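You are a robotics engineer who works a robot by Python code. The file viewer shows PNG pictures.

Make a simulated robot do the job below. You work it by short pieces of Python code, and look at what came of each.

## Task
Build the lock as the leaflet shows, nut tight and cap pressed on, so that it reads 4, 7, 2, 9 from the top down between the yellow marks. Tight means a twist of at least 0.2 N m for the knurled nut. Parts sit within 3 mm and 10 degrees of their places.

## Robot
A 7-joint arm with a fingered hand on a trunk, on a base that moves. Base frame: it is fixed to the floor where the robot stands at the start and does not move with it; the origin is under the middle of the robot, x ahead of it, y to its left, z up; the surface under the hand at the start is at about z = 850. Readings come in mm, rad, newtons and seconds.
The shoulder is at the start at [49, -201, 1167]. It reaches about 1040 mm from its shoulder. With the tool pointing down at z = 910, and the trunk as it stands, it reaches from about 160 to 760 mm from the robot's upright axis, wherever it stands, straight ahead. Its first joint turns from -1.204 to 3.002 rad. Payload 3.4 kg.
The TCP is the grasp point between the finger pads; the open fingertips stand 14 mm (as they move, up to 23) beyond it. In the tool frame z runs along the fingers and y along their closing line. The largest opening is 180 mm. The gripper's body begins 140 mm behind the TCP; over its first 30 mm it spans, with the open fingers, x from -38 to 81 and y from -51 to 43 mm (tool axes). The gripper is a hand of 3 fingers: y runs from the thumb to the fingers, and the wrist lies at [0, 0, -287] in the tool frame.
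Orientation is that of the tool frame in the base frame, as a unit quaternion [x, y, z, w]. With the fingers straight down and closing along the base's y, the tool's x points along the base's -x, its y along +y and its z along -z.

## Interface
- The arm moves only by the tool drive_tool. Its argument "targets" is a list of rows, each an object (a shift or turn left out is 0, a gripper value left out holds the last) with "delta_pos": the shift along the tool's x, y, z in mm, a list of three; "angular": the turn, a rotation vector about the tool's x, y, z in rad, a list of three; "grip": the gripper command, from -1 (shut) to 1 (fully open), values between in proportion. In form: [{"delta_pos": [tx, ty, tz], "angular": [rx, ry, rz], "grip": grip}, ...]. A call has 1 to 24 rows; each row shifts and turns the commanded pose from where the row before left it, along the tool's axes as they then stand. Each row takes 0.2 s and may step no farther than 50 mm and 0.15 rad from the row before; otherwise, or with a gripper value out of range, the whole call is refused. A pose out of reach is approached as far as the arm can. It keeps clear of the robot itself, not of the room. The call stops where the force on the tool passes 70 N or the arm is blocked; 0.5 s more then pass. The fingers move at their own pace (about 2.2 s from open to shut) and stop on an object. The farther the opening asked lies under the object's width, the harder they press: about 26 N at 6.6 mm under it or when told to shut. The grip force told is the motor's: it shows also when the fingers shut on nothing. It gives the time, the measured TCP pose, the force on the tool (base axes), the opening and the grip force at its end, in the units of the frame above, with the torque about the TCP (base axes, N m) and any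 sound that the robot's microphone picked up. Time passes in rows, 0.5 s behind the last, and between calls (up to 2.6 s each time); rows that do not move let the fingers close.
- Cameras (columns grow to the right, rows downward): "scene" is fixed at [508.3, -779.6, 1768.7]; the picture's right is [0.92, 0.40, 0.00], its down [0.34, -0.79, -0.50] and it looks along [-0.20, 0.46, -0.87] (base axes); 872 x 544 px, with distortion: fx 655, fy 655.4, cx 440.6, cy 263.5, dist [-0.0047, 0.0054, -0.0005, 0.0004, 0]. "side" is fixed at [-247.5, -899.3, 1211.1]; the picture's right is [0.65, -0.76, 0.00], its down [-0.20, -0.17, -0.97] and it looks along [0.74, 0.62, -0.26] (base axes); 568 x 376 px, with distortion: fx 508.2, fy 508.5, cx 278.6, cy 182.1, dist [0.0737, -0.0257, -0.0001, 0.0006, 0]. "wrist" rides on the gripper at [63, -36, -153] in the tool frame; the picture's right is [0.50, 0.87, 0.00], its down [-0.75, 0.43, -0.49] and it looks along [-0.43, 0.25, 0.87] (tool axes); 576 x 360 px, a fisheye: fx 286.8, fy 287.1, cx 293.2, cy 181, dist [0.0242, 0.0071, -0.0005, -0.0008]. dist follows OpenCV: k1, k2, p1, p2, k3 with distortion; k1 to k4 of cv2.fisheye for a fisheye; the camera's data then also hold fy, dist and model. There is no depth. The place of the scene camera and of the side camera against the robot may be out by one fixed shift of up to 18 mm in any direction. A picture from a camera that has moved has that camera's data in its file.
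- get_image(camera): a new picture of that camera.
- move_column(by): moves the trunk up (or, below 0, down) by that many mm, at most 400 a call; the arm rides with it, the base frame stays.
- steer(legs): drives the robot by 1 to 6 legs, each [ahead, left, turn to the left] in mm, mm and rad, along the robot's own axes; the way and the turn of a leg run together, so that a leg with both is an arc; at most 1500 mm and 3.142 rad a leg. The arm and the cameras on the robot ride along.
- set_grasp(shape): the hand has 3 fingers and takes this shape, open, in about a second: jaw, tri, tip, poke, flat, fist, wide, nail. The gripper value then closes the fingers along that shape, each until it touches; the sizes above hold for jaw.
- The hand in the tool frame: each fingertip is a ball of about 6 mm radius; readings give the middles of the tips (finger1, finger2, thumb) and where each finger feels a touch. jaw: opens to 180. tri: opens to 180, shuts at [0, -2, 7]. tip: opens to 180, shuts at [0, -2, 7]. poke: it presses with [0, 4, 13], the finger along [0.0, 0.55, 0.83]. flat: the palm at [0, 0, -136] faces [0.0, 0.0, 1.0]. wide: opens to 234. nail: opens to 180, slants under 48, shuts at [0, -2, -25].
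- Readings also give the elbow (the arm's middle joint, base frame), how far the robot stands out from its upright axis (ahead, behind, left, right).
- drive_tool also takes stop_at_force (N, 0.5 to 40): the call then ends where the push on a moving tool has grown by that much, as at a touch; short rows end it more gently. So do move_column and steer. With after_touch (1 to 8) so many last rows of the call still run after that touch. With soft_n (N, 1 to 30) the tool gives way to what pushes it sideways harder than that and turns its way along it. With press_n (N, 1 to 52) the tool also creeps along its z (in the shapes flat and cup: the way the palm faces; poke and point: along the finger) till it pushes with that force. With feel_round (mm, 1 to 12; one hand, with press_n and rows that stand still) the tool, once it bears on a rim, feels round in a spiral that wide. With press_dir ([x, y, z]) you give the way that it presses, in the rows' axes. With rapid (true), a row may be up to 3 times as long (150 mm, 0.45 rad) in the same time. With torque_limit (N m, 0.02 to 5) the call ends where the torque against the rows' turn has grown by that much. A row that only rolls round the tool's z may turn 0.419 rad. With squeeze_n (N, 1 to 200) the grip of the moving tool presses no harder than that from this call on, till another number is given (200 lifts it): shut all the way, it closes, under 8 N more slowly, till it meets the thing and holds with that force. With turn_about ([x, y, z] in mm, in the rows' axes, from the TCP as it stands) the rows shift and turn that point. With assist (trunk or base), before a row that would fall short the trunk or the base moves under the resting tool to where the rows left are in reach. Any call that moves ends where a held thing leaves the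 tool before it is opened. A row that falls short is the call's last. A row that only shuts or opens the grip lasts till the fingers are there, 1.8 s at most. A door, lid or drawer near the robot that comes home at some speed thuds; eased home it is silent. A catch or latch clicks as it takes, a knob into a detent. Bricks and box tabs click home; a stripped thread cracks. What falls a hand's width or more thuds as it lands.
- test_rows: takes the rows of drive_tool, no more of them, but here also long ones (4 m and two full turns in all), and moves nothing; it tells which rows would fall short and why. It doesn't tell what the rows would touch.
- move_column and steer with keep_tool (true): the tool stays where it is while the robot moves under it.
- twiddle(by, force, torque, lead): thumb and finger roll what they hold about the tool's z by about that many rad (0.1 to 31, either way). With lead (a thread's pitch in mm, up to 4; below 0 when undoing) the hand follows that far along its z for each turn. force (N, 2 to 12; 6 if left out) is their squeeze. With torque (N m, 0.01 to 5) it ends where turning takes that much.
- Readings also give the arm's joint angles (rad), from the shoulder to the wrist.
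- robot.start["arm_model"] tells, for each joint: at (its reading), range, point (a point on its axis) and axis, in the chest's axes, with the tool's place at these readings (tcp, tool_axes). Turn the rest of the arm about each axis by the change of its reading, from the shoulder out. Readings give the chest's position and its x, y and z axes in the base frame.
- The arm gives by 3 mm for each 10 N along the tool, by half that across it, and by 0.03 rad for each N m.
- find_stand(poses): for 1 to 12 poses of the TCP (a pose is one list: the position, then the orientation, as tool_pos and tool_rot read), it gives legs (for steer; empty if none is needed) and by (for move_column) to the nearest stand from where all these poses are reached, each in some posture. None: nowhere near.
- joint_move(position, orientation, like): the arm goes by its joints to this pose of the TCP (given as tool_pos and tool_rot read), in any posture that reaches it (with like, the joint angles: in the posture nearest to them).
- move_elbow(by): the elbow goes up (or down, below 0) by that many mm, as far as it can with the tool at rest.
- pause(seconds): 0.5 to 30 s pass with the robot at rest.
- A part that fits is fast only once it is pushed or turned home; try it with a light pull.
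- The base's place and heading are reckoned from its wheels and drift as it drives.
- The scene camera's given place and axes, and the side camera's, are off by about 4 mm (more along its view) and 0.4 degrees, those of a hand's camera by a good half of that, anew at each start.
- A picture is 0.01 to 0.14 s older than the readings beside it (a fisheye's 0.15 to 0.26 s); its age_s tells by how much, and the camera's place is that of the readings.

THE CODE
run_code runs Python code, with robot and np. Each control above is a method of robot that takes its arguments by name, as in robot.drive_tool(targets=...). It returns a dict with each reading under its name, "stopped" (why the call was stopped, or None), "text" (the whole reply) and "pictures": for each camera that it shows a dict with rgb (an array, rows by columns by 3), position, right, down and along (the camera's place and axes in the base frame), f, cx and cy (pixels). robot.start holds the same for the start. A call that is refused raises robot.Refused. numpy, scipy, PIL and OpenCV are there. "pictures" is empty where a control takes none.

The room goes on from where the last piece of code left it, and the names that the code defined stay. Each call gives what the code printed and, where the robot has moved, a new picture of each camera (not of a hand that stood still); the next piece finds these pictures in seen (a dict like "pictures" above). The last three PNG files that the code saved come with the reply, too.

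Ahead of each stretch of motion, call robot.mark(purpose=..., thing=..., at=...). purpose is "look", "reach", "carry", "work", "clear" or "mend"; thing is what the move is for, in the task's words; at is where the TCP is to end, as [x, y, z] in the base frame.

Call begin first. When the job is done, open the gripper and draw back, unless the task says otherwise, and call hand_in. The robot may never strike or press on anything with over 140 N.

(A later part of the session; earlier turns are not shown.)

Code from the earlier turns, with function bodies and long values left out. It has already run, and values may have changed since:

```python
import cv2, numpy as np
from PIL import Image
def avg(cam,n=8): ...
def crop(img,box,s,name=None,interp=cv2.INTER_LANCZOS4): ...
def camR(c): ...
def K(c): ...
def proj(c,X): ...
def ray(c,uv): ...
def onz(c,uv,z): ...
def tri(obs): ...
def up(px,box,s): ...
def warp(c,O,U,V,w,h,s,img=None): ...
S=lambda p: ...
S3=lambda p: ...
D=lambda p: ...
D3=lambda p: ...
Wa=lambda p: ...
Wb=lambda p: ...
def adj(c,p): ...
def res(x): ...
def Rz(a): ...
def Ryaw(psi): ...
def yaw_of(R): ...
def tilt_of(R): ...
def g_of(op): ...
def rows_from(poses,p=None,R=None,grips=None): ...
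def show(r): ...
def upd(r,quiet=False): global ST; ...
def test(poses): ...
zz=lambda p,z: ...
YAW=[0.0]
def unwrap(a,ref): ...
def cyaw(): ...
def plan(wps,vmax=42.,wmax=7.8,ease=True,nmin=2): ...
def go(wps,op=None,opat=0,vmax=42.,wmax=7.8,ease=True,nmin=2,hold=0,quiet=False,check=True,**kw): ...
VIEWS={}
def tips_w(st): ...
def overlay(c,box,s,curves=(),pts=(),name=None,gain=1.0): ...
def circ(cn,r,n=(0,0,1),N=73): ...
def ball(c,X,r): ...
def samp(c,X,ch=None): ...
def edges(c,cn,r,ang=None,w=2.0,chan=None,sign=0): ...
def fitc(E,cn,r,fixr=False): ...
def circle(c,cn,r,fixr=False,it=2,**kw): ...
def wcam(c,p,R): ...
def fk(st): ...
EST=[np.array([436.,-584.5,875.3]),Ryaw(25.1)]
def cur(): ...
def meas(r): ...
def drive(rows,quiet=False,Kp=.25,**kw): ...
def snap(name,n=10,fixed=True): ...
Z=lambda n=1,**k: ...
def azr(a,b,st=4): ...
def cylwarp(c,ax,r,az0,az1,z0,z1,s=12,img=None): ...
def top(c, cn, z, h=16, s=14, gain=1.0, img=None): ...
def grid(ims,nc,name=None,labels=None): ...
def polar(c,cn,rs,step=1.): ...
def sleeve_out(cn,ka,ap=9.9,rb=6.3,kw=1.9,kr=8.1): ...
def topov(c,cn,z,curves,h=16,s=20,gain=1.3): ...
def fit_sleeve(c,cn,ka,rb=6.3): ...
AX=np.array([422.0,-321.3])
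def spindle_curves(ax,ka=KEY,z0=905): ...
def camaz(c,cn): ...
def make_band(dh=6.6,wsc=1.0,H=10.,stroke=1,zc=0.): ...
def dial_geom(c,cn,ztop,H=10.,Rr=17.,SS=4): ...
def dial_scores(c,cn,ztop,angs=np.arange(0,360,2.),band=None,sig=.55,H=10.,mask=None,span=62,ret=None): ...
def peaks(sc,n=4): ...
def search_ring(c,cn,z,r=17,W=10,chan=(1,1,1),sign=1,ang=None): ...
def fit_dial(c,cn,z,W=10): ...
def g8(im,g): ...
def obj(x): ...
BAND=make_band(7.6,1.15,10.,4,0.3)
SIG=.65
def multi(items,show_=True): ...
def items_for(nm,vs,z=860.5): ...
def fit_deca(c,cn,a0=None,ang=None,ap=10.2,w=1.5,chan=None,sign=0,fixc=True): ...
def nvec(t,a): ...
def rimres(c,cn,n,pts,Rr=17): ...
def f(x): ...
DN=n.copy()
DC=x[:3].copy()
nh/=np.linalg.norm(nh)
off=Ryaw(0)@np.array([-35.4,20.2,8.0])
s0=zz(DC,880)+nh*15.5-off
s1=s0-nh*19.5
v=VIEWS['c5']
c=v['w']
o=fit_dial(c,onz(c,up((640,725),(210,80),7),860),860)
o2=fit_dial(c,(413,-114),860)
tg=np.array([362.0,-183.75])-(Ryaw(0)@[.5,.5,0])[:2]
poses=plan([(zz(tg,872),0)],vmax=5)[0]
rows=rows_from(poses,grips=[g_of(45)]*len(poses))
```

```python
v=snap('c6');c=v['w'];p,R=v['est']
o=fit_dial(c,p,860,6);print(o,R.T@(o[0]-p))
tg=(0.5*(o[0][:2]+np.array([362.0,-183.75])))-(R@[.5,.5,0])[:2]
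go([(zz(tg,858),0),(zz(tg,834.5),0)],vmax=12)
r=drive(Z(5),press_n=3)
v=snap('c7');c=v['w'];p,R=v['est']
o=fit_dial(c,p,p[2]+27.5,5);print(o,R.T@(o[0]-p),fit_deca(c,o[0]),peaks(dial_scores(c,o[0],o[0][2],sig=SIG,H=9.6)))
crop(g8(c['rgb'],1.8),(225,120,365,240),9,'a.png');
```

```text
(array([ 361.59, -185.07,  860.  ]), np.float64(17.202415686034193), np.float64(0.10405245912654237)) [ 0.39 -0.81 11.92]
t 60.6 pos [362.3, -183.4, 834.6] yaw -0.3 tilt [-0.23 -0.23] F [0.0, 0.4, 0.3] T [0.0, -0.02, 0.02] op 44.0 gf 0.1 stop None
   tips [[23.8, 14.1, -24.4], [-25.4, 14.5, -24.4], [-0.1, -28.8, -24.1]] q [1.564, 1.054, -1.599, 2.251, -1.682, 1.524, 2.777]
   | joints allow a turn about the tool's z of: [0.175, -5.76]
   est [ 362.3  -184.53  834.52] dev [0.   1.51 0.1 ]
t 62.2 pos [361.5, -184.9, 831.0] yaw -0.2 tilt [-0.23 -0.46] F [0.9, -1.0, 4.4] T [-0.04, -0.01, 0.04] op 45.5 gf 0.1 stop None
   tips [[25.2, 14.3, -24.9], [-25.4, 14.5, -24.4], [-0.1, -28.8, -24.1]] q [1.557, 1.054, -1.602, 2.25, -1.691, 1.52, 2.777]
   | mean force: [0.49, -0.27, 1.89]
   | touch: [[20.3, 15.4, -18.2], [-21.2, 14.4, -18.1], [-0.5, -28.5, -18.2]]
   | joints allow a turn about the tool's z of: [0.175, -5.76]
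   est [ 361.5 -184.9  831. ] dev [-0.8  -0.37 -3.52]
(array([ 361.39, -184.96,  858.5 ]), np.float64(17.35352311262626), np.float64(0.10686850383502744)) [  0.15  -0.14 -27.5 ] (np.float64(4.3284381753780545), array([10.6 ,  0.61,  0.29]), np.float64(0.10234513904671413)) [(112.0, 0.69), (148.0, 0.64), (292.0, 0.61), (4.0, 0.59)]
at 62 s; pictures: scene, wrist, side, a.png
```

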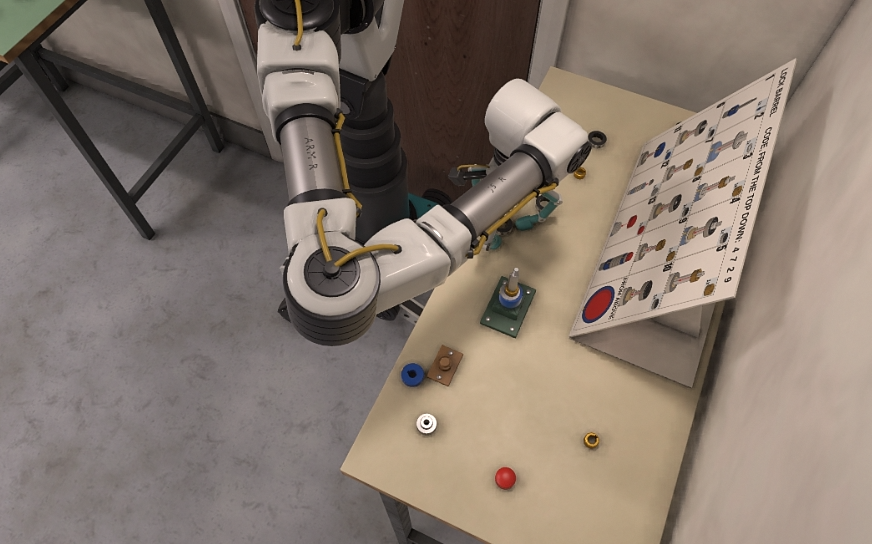

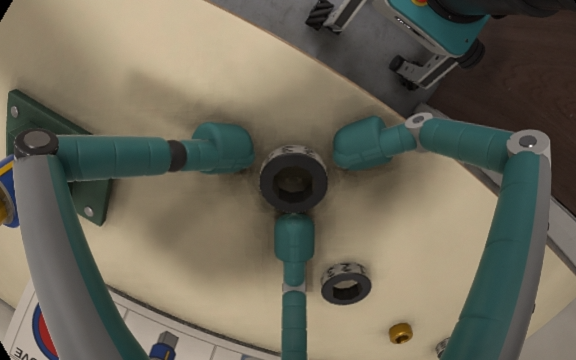

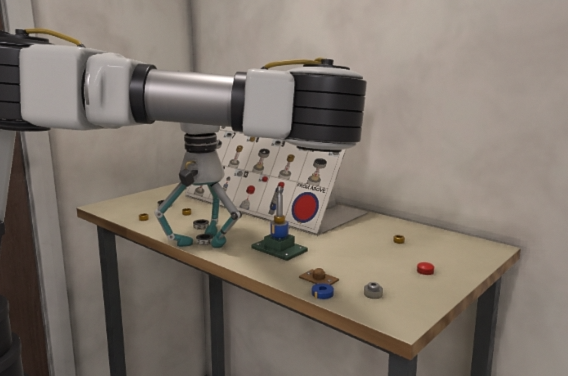

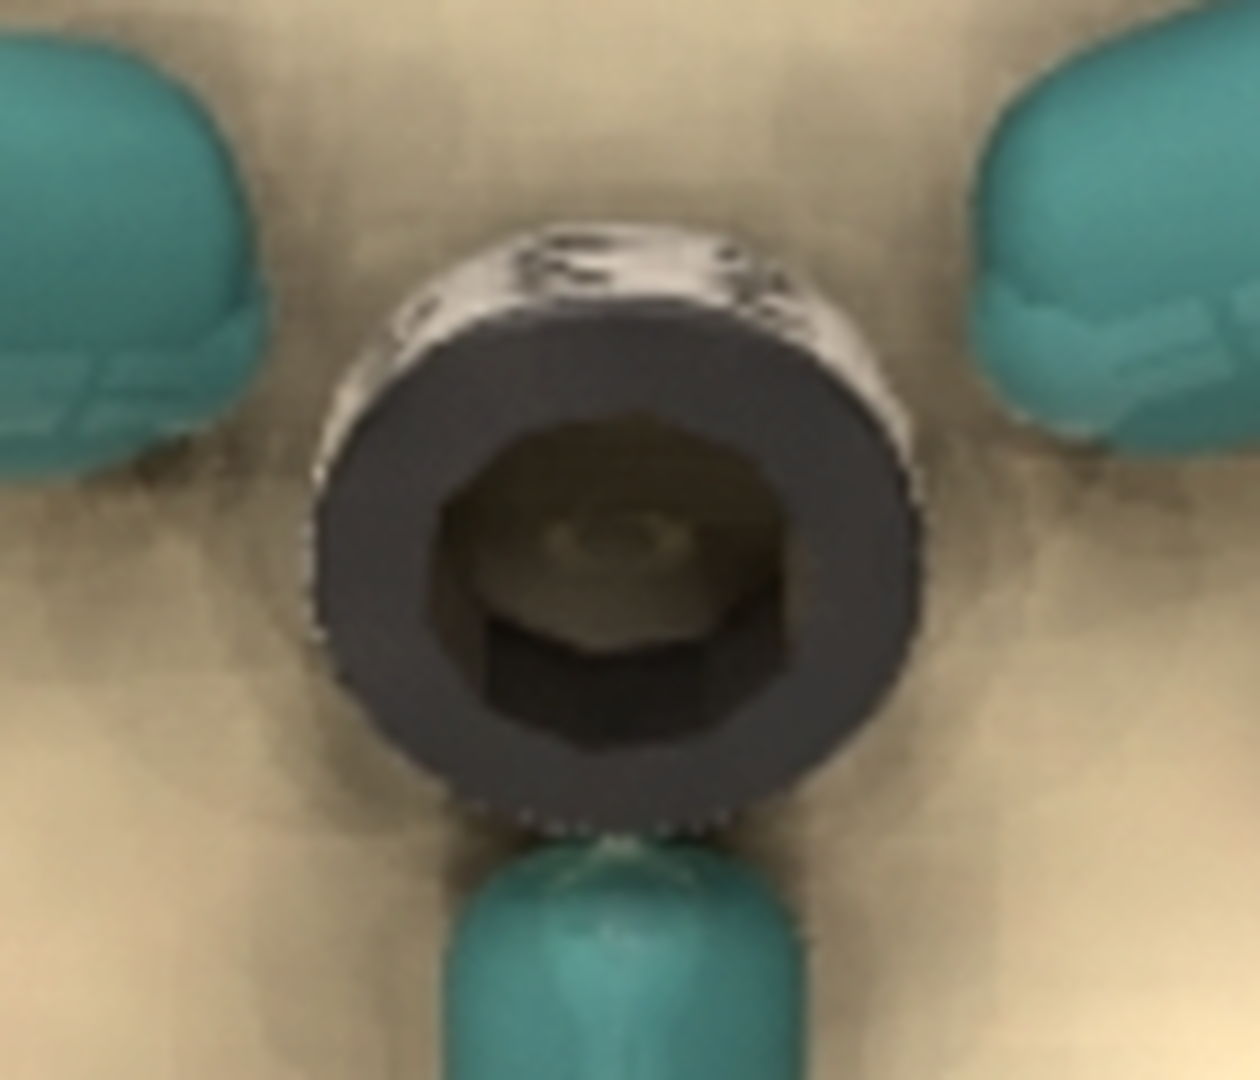

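```python
r=drive(Z(3,grip=-1),press_n=3,squeeze_n=5)
def held_dial(v,zt=-27.6,ang=None):
    c=v['w'];p,R=v['est'];cz=camaz(c,p)
    ang=cz+np.r_[np.arange(-30,31,3),np.arange(95,150,3),np.arange(211,266,3)]
    o=circle(c,p+R@[0,0,zt],17.3,ang=ang,chan=[1,1,1],sign=1,w=2,it=3)
    dz=fit_deca(c,o[0],ap=10.5,fixc=True)
    return o,R.T@(o[0]-p),dz
v=snap('c8',16);c=v['w'];h=held_dial(v);print(h,peaks(dial_scores(c,h[0][0],h[0][0][2],sig=SIG,H=9.6,span=40)))
crop(g8(c['rgb'],1.8),(225,120,365,240),9,'a.png');crop(g8(v['d']['rgb'],1.5),(160,205,250,260),12,'b.png');
```

```text
t 63.8 pos [361.4, -184.9, 830.5] yaw -0.3 tilt [-0.34 -0.34] F [-0.8, -0.9, 1.9] T [-0.04, -0.05, -0.04] op 31.2 gf 4.6 stop None
   tips [[18.3, 10.2, -25.3], [-18.3, 10.9, -24.3], [0.4, -21.3, -26.8]] q [1.555, 1.054, -1.6, 2.25, -1.691, 1.518, 2.775]
   | mean force: [0.3, -0.33, 1.9]
   | touch: [[14.2, 7.7, -24.7], [-14.6, 8.5, -24.8], [-1.9, -17.3, -23.2]]
   | joints allow a turn about the tool's z of: [0.175, -5.76]
   est [ 361.4 -184.9  830.5] dev [-0.1  0.  -0.5]
((array([ 361.45, -184.53,  858.1 ]), np.float64(17.466667709127908), np.float64(0.1247122010198698)), array([  0.03,   0.27, -27.6 ]), (np.float64(2.929123603103122), array([10.66,  0.66,  0.32]), np.float64(0.10391963370934064))) [(76.0, 0.58), (112.0, 0.56), (148.0, 0.55), (294.0, 0.52)]
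at 64 s; pictures: scene, wrist, side, a.png, b.png
```

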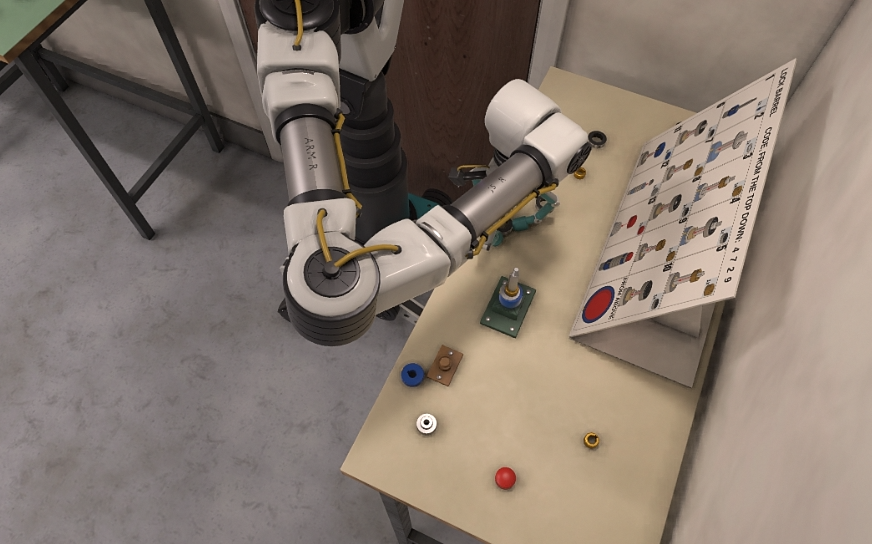

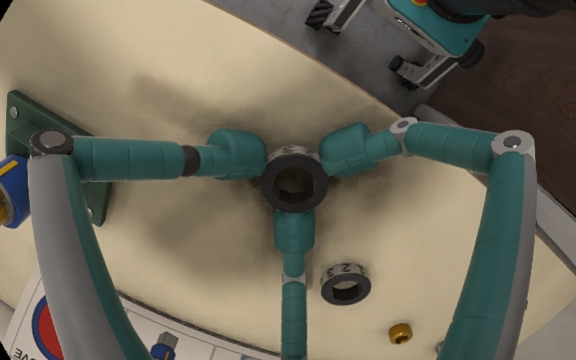

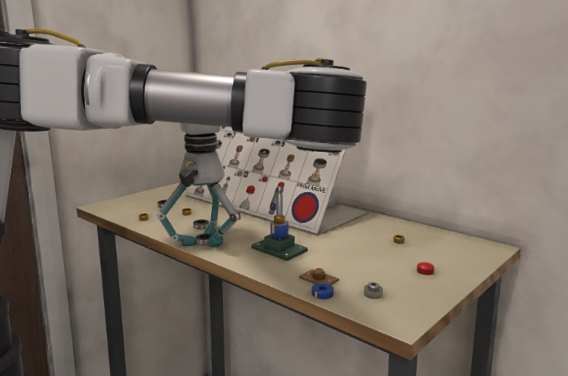

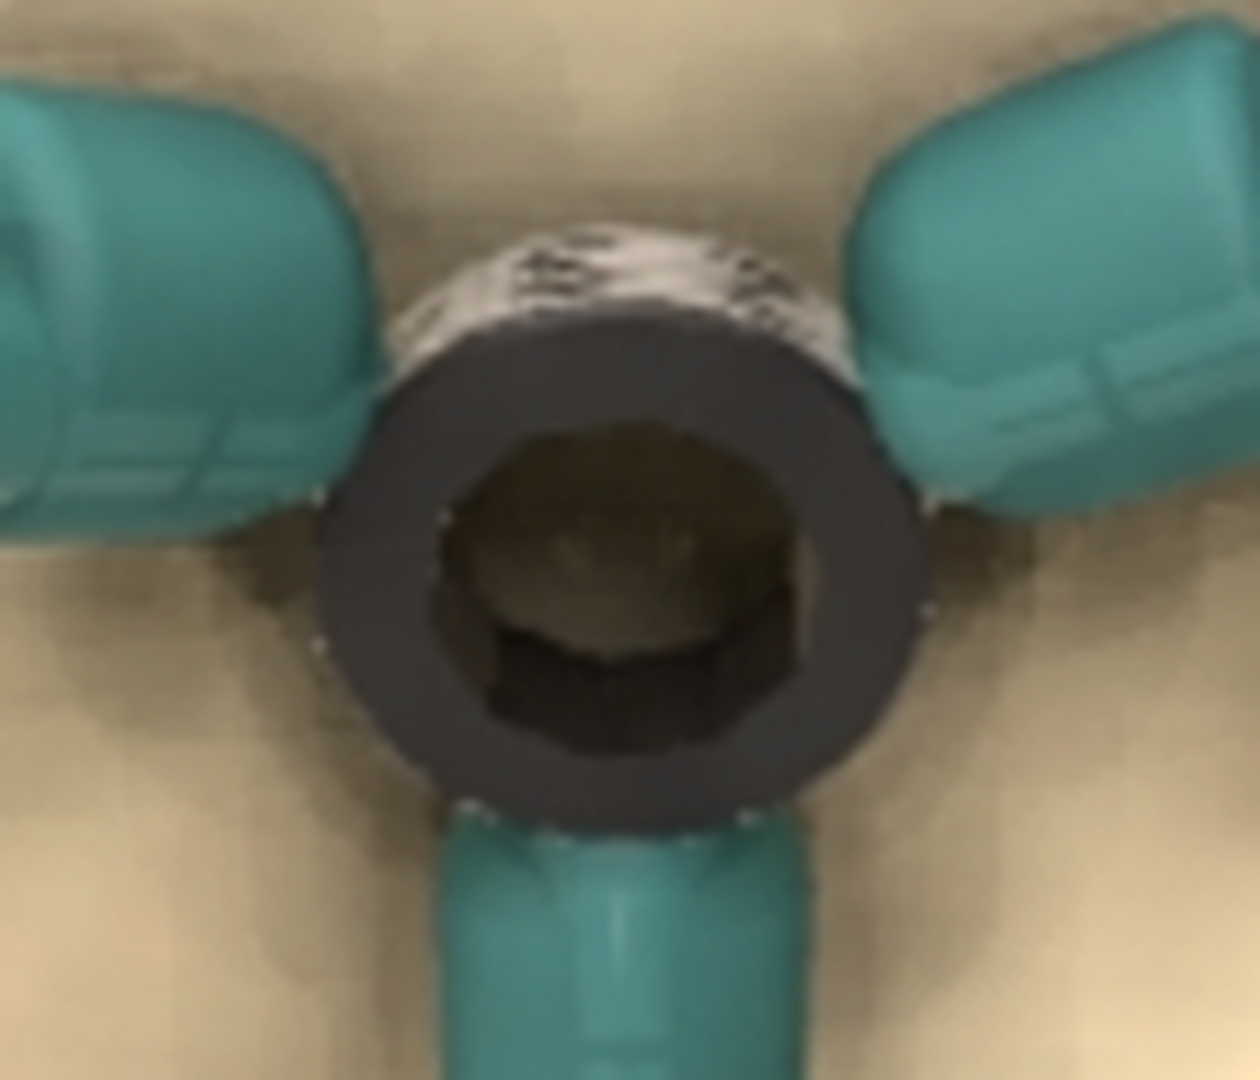

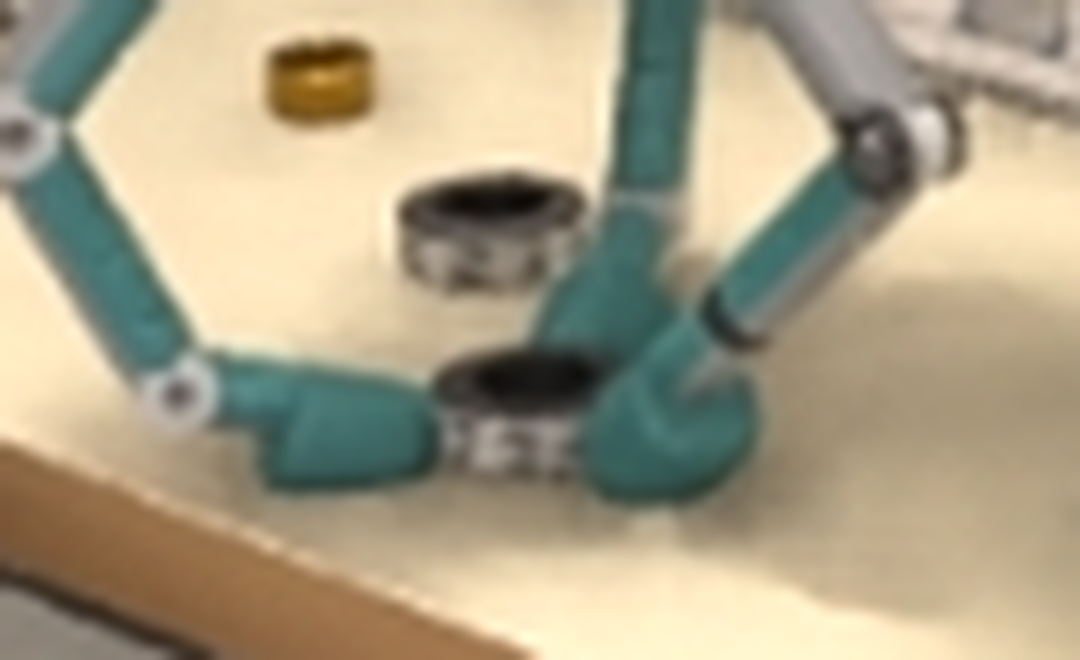

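```python
robot.mark(purpose='carry',thing='dial for the 9',at=[422,-321,888])
p=cur()[0]
pre=[(p+[0,0,dz],cur()[1]) for dz in (5,13)]
def go2(pre,wps,hold=0,op=None,vmax=40,wmax=8.2,**kw):
    sv=cur();EST[0],EST[1]=pre[-1][0].copy(),pre[-1][1].copy()
    poses,ys=plan(wps,vmax,wmax);EST[0],EST[1]=sv
    poses=pre+poses+[poses[-1]]*hold
    rows=rows_from(poses,grips=None if op is None else [g_of(op)]*len(poses))
    for i in range(0,len(rows),24):
        t=robot.test_rows(targets=rows[i:i+24])['text']
        if not t.startswith('every row'): raise RuntimeError(t)
        r=drive(rows[i:i+24],**kw)
        if r['stopped']: break
    YAW[0]=unwrap(yaw_of(cur()[1]),ys[-1]);return r
go2(pre,[((368,-200,890),15),((400,-270,965),68),((420,-316,978),97),(zz(AX,972),102.7)],hold=1)
v=snap('c9',16);c=v['w'];h=held_dial(v,-28);print(h)
crop(g8(c['rgb'],1.6),(235,75,355,220),9,'a.png');crop(v['d']['rgb'],(230,130,330,270),9,'b.png');
```

```text
t 67.7 pos [422.4, -320.0, 971.2] yaw 102.6 tilt [ 0.02 -0.16] F [0.6, 0.3, -0.7] T [0.02, -0.01, 0.0] op 31.0 gf 3.9 stop None
   tips [[18.3, 10.2, -25.3], [-18.3, 10.9, -24.3], [0.4, -21.3, -26.8]] q [1.717, 1.307, -1.391, 2.002, -1.468, 1.78, 0.487]
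   | touch: [[14.3, 8.0, -24.8], [-14.7, 8.4, -25.2], [-1.0, -17.4, -26.1]]
   | joints allow a turn about the tool's z of: [2.443, -3.316]
   est [ 422.1  -320.97  971.8 ] dev [ 0.4  1.3 -0.8]
((array([ 422.07, -321.19,  999.8 ]), np.float64(17.417665507489787), np.float64(0.05785812369996712)), array([  0.22,   0.08, -28.  ]), (np.float64(34.60842344346551), array([10.72, -0.39,  0.33]), np.float64(0.06574275553516543)))
at 68 s; pictures: scene, wrist, side, a.png, b.png
```

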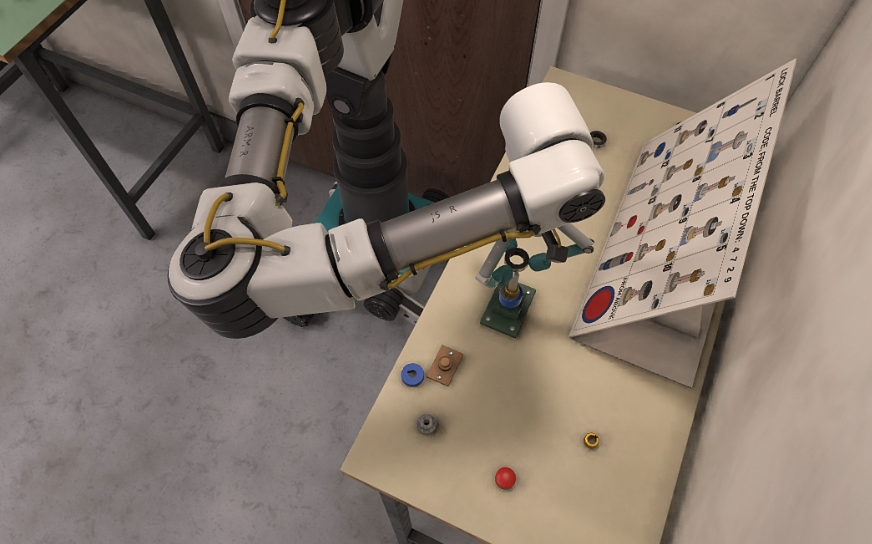

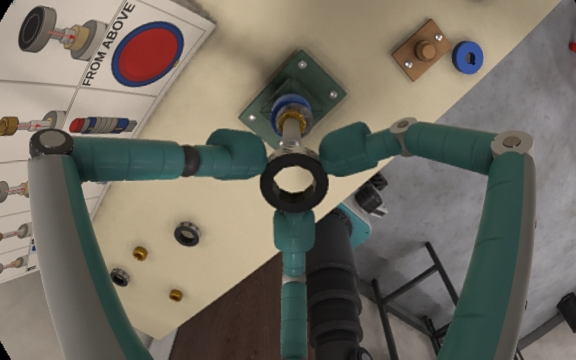

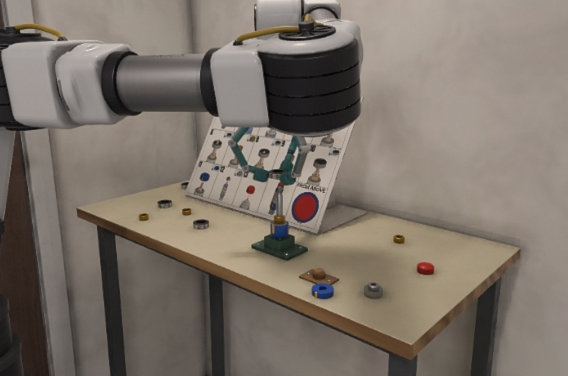

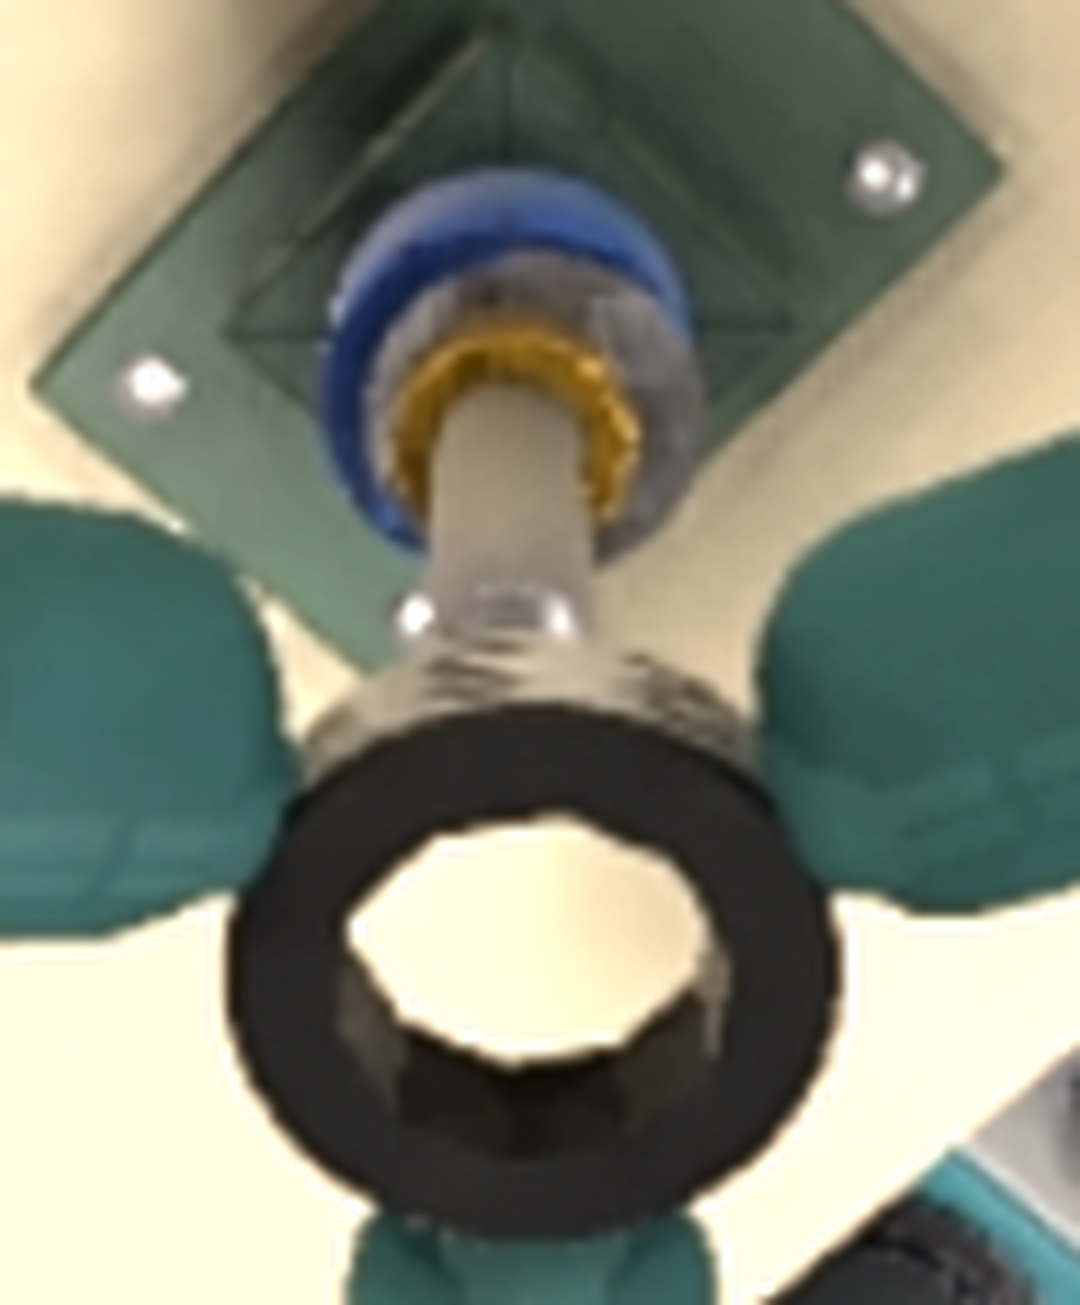

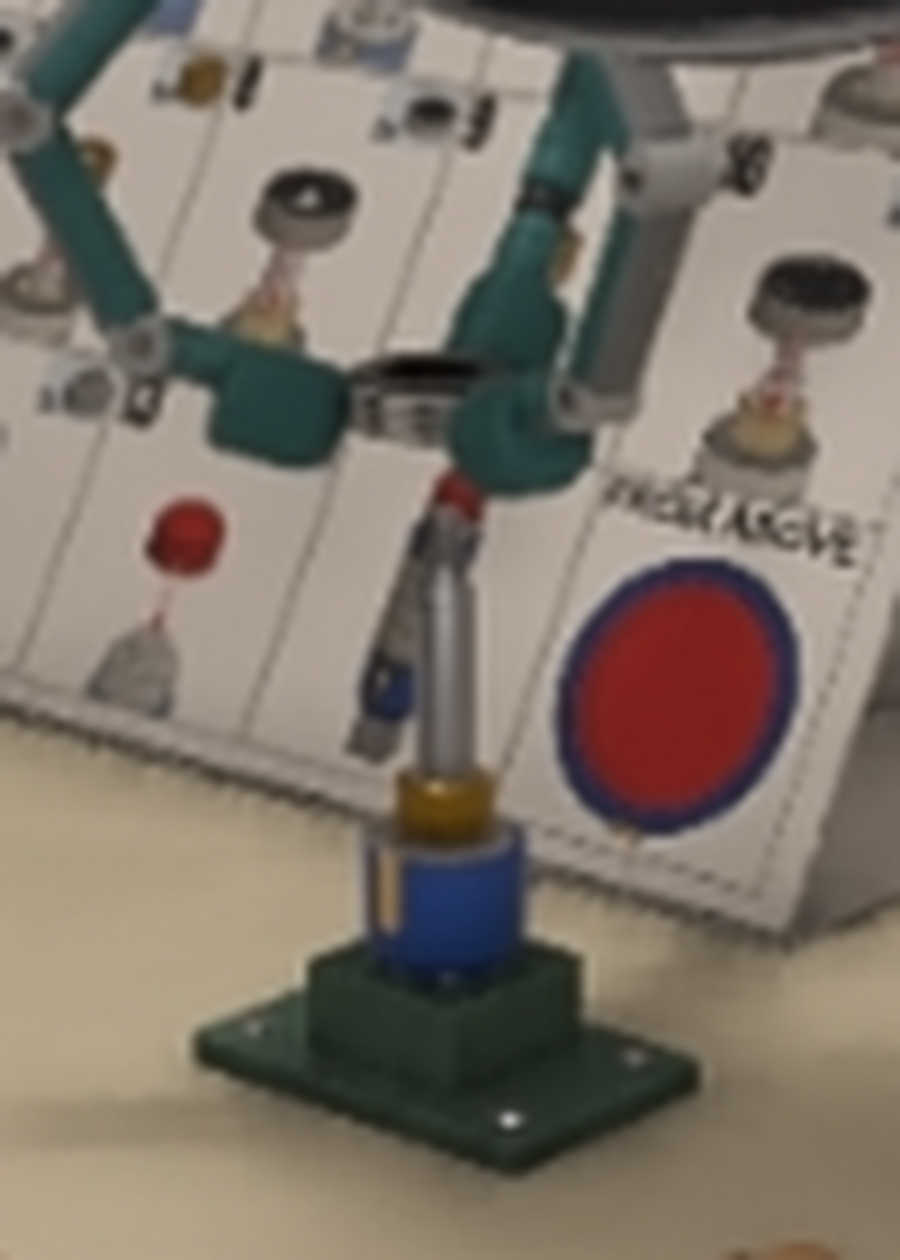

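```python
v=VIEWS['c9'];c=v['w'];p,R=v['est'];cz=camaz(c,p)
ob=circle(c,(424,-320,904.7),17,ang=cz+np.r_[np.arange(-150,-60,3),np.arange(55,75,3)],chan=[1,0,-1.],sign=1,w=2.5,it=3);print(ob)
def fit_sleeve_out(c,cn,ang,a0=None):
    o=circle(c,cn,10.1,ang=ang,chan=[-1,0,1.],sign=1,w=2,it=3);return o
os_=fit_sleeve_out(c,(424,-320,916.3),cz+np.r_[np.arange(-125,-60,3),np.arange(60,125,3)]);print(os_)
print('screws',[onz(c,up(u,(235,75),9),857.5) for u in((152,384),(884,177))])
ax=(423.9,-319.6)
overlay(c,(265,85,325,165),15,spindle_curves(ax,z0=904.7)+sleeve_out(zz(ax,916.3),178.5)[:1],name='a.png',gain=1.5);
```

```text
(array([ 426.12, -323.67,  904.7 ]), np.float64(17.518436484746637), np.float64(0.07565540479301092))
(array([ 425.95, -322.8 ,  916.3 ]), np.float64(10.567702322783072), np.float64(0.15460749712007704))
screws [array([ 446.98, -288.03,  857.5 ]), array([ 405.22, -357.44,  857.5 ])]
at 68 s; pictures: a.png
```

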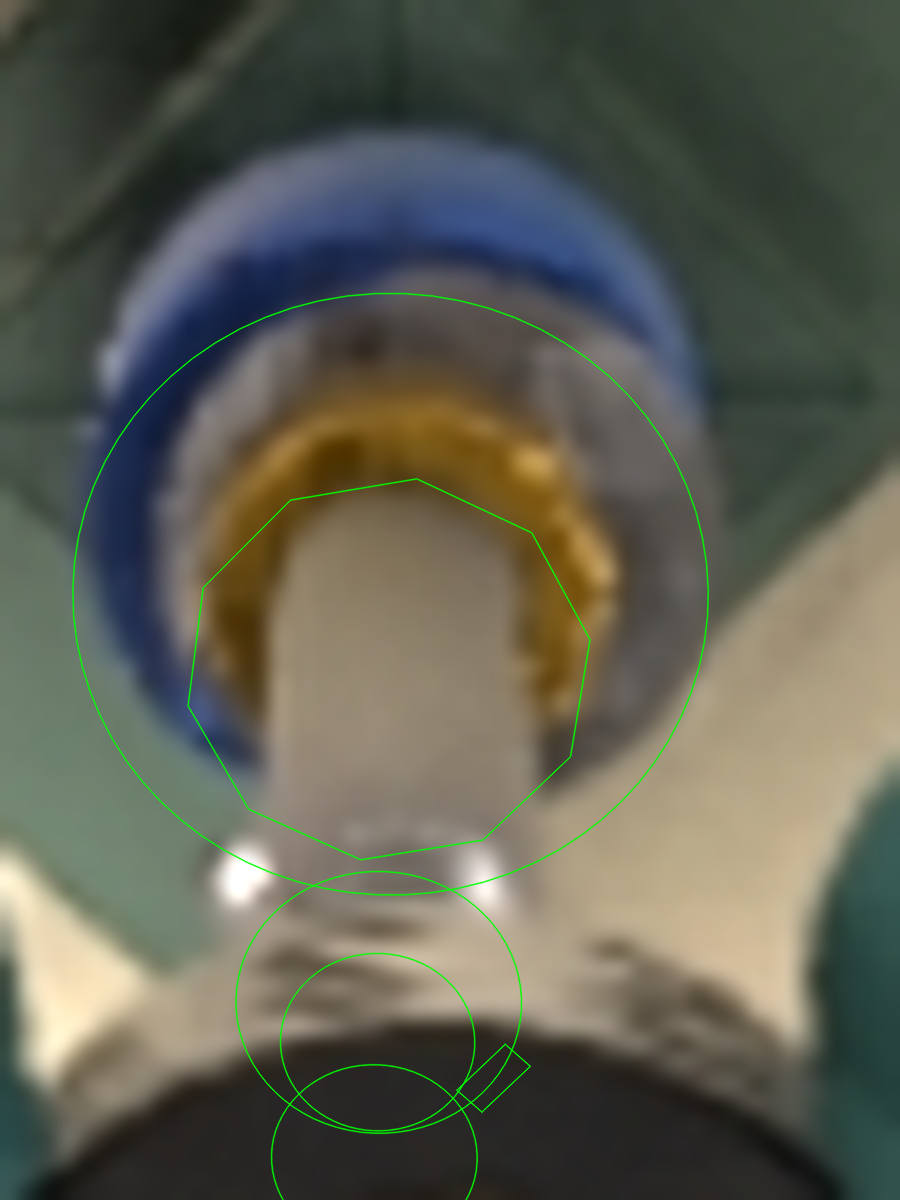

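```python
def uaz(a): return np.array([np.cos(np.radians(a)),np.sin(np.radians(a))])
def app(C,psi): return np.array(C[:2])+2.4*uaz(210+psi)
SPC=np.array([424.35,-321.0])
tg=cur()[0][:2]+np.array([425.95,-322.8])-h[0][0][:2]
go([(zz(tg,963),102.7),(zz(tg,901),102.7)],vmax=16,hold=1)
v=snap('c10',16);c=v['w'];h=held_dial(v,-28);print(h)
crop(g8(c['rgb'],1.8),(245,125,345,245),11,'a.png');crop(g8(v['d']['rgb'],1.3),(235,175,325,260),12,'b.png');
```

```text
t 69.7 pos [426.5, -322.3, 901.5] yaw 102.5 tilt [ 0.11 -0.23] F [-0.4, 0.3, 0.0] T [-0.01, -0.02, 0.0] op 31.0 gf 4.3 stop None
   tips [[18.3, 10.2, -25.3], [-18.3, 10.9, -24.3], [0.4, -21.3, -26.8]] q [1.639, 1.33, -1.457, 2.025, -1.552, 1.653, 0.476]
   | touch: [[14.1, 8.2, -24.5], [-15.4, 8.0, -24.9], [-1.5, -17.1, -26.1]]
   | joints allow a turn about the tool's z of: [2.443, -3.316]
   est [ 426.11 -322.51  901.12] dev [0.52 0.28 0.5 ]
((array([ 426.1 , -322.71,  929.12]), np.float64(17.404020161827372), np.float64(0.049979296014704744)), array([  0.22,   0.05, -28.  ]), (np.float64(1.1177926795275166), array([ 9.97, -0.  , -0.29]), np.float64(0.24550300745983386)))
at 70 s; pictures: scene, wrist, side, a.png, b.png
```

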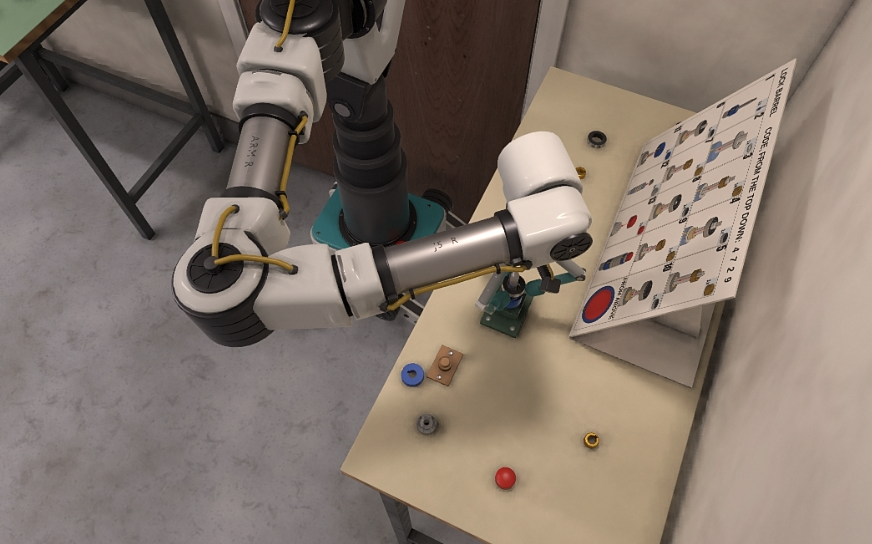

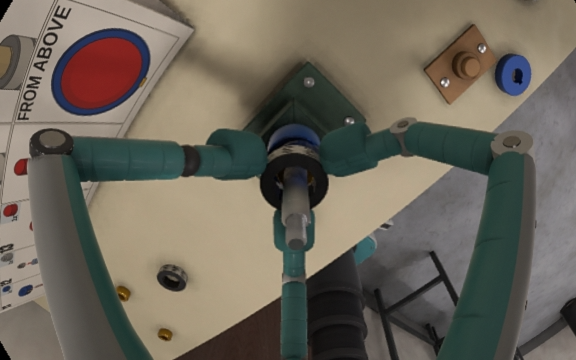

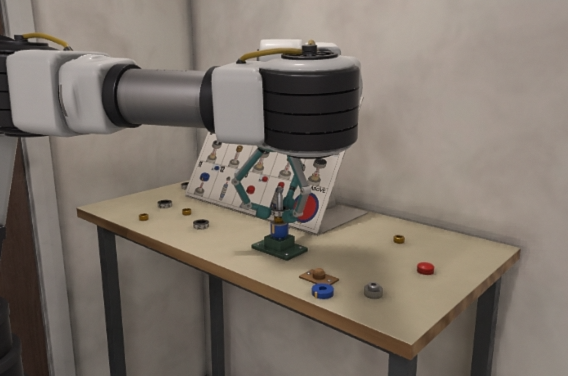

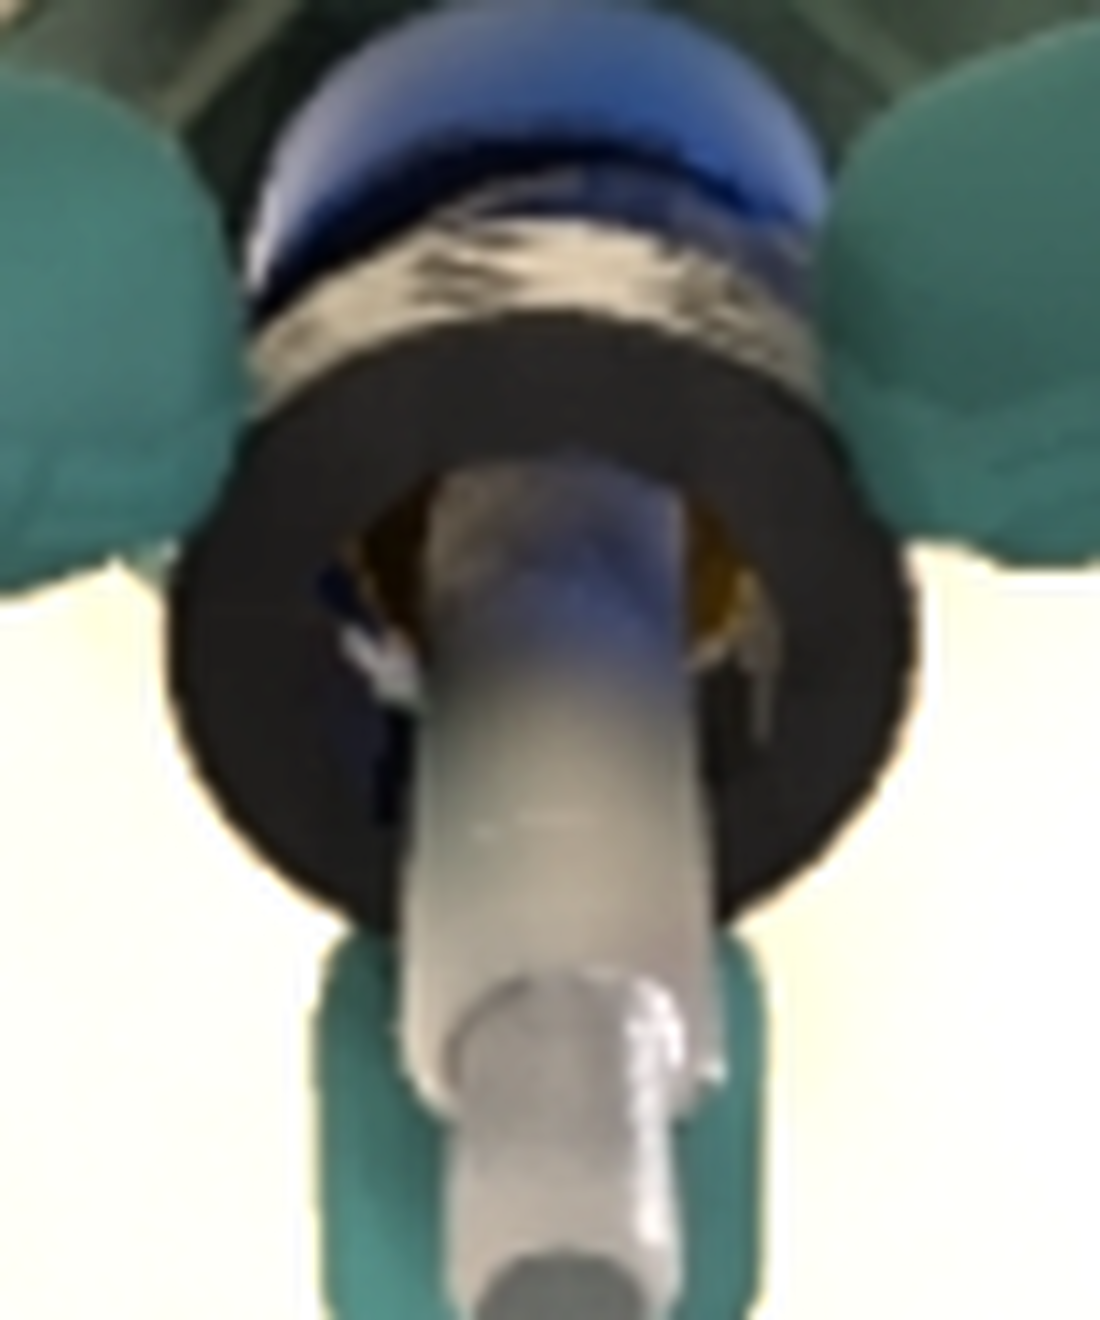

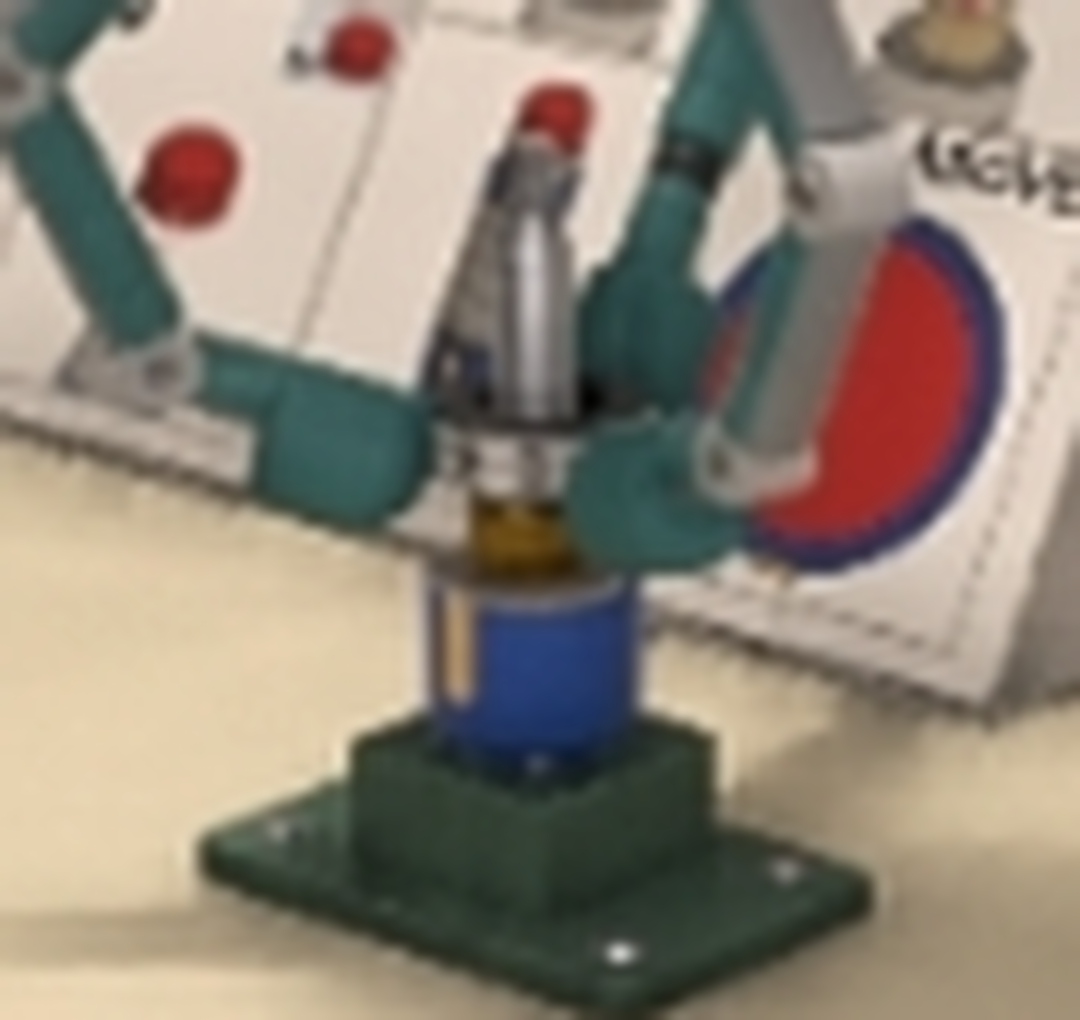

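```python
v=VIEWS['c10'];c=v['w'];p,R=v['est'];cz=camaz(c,p);dc_=h[0][0]
ax=dc_[:2]
cv=spindle_curves(ax,z0=904.7)[:4]+sleeve_out(zz(ax,916.3),178.5)[:1]+[circ(dc_,17.4),circ(dc_-[0,0,9.6],17.3)]
overlay(c,(250,118,340,258),10,cv,name='a.png',gain=1.8);
ob=circle(c,zz(ax,904.7),17,ang=cz+np.arange(-42,43,3),chan=[0,0,1.],sign=1,w=2.5,it=3,fixr=True);print(ob)
def shaft_mid(c,ax,zs,r=6):
    cz=camaz(c,ax);u=np.r_[uaz(cz+90),0];t=np.arange(-9,9.01,.05);out=[]
    for z in zs:
        I=samp(c,zz(ax,z)+np.outer(t,u));g=np.linalg.norm(np.gradient(I,axis=0),axis=1)
        a=t[np.argmax(g*(np.abs(t+r)<2))];b=t[np.argmax(g*(np.abs(t-r)<2))];out.append((z,round((a+b)/2,2),round((b-a)/2,2)))
    return out,u
print(shaft_mid(c,ax,range(920,958,5)))
```

```text
(array([ 425.29, -322.44,  904.7 ]), 17, np.float64(0.18479138029890052))
([(920, np.float64(-0.72), np.float64(6.23)), (925, np.float64(0.2), np.float64(6.95)), (930, np.float64(-1.17), np.float64(6.83)), (935, np.float64(-0.7), np.float64(6.15)), (940, np.float64(-0.72), np.float64(6.03)), (945, np.float64(-0.97), np.float64(6.18)), (950, np.float64(0.0), np.float64(7.95)), (955, np.float64(0.13), np.float64(5.18))], array([0.74, 0.68, 0.  ]))
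at 70 s; pictures: a.png
```

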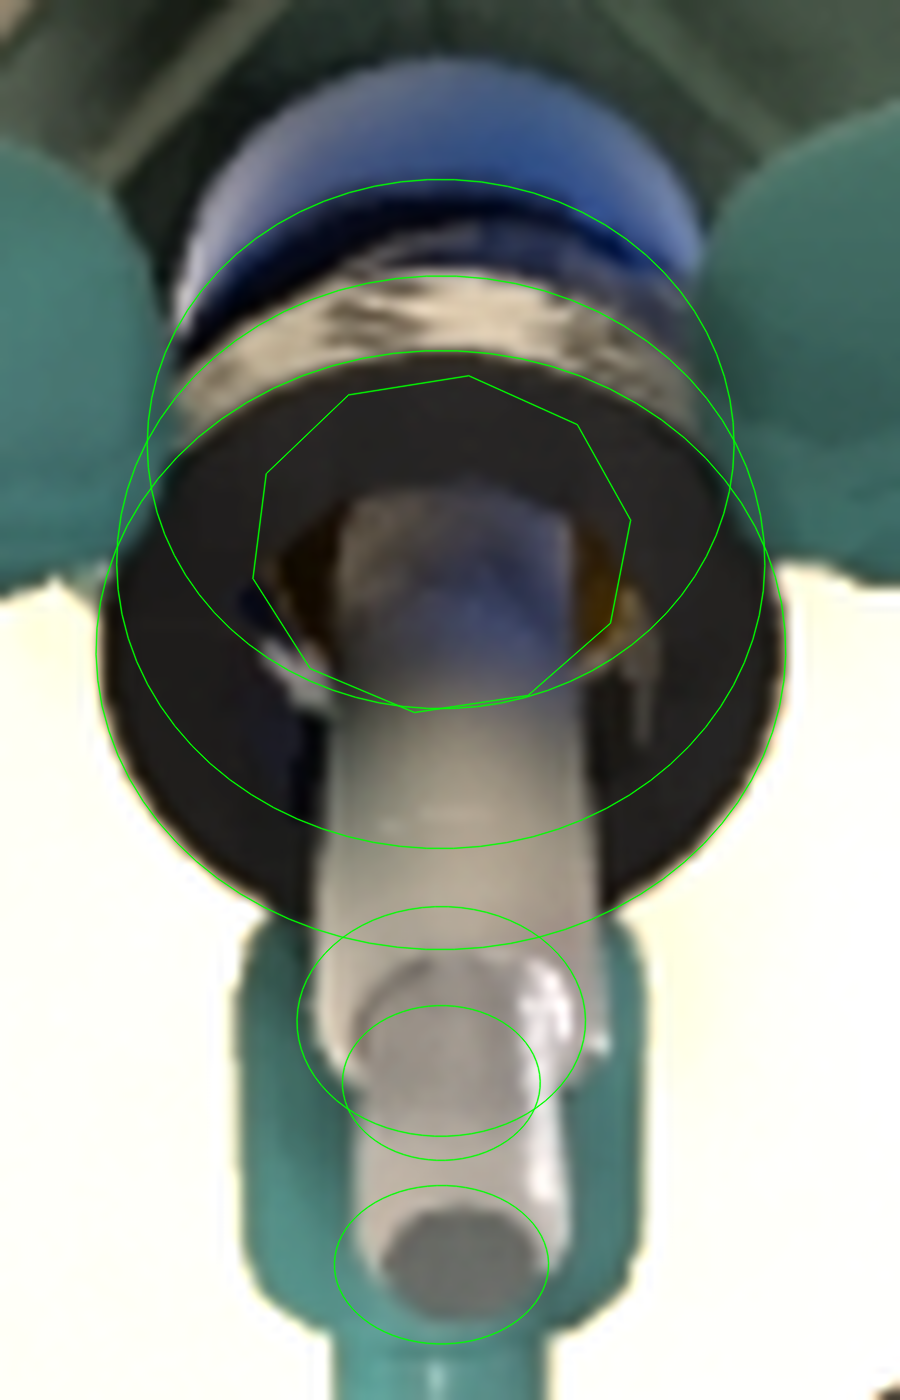

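```python
p,R=cur();tg=p[:2]+[-0.7,-0.3]
zs=[900.5,899,897.5,896,894,892,890,888.5,887]
r=drive(rows_from([(zz(tg,z),Ryaw(102.6)) for z in zs]+[(zz(tg,zs[-1]),Ryaw(102.6))]),stop_at_force=2.2)
v=snap('c11',16);c=v['w'];h=held_dial(v,-28);print(h)
crop(g8(c['rgb'],1.8),(245,125,345,245),11,'a.png');crop(g8(v['d']['rgb'],1.3),(235,175,325,260),12,'b.png');
```

```text
t 71.6 pos [424.8, -322.6, 896.2] yaw 102.5 tilt [-0.18  0.14] F [0.3, -0.6, -0.8] T [-0.01, 0.01, -0.01] op 30.9 gf 4.9 stop stopped in row 7: the force on the tool changed by as much as was asked; the commanded pose now lies on the row's line, as far along as the tool got
   tips [[18.3, 10.2, -25.3], [-18.6, 9.6, -24.5], [-0.2, -21.9, -23.9]] q [1.625, 1.339, -1.459, 2.025, -1.552, 1.637, 0.468]
   | touch: [[13.8, 7.4, -25.6], [-15.7, 6.7, -24.8], [0.1, -17.7, -25.2]]
   | joints allow a turn about the tool's z of: [2.443, -3.316]
   | stopped in row 7: the force on the tool changed by as much as was asked; the commanded pose now lies on the row's line, as far along as the tool got
   est [ 424.8 -322.6  896.2] dev [-0.61  0.21  9.2 ]
((array([ 425.27, -322.46,  924.2 ]), np.float64(17.426797387266014), np.float64(0.05494633911597546)), array([ -0.06,  -0.48, -28.  ]), (np.float64(2.795454472141664), array([10.24, -0.14,  0.65]), np.float64(0.3005399893555252)))
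at 72 s; pictures: scene, wrist, side, a.png, b.png
```

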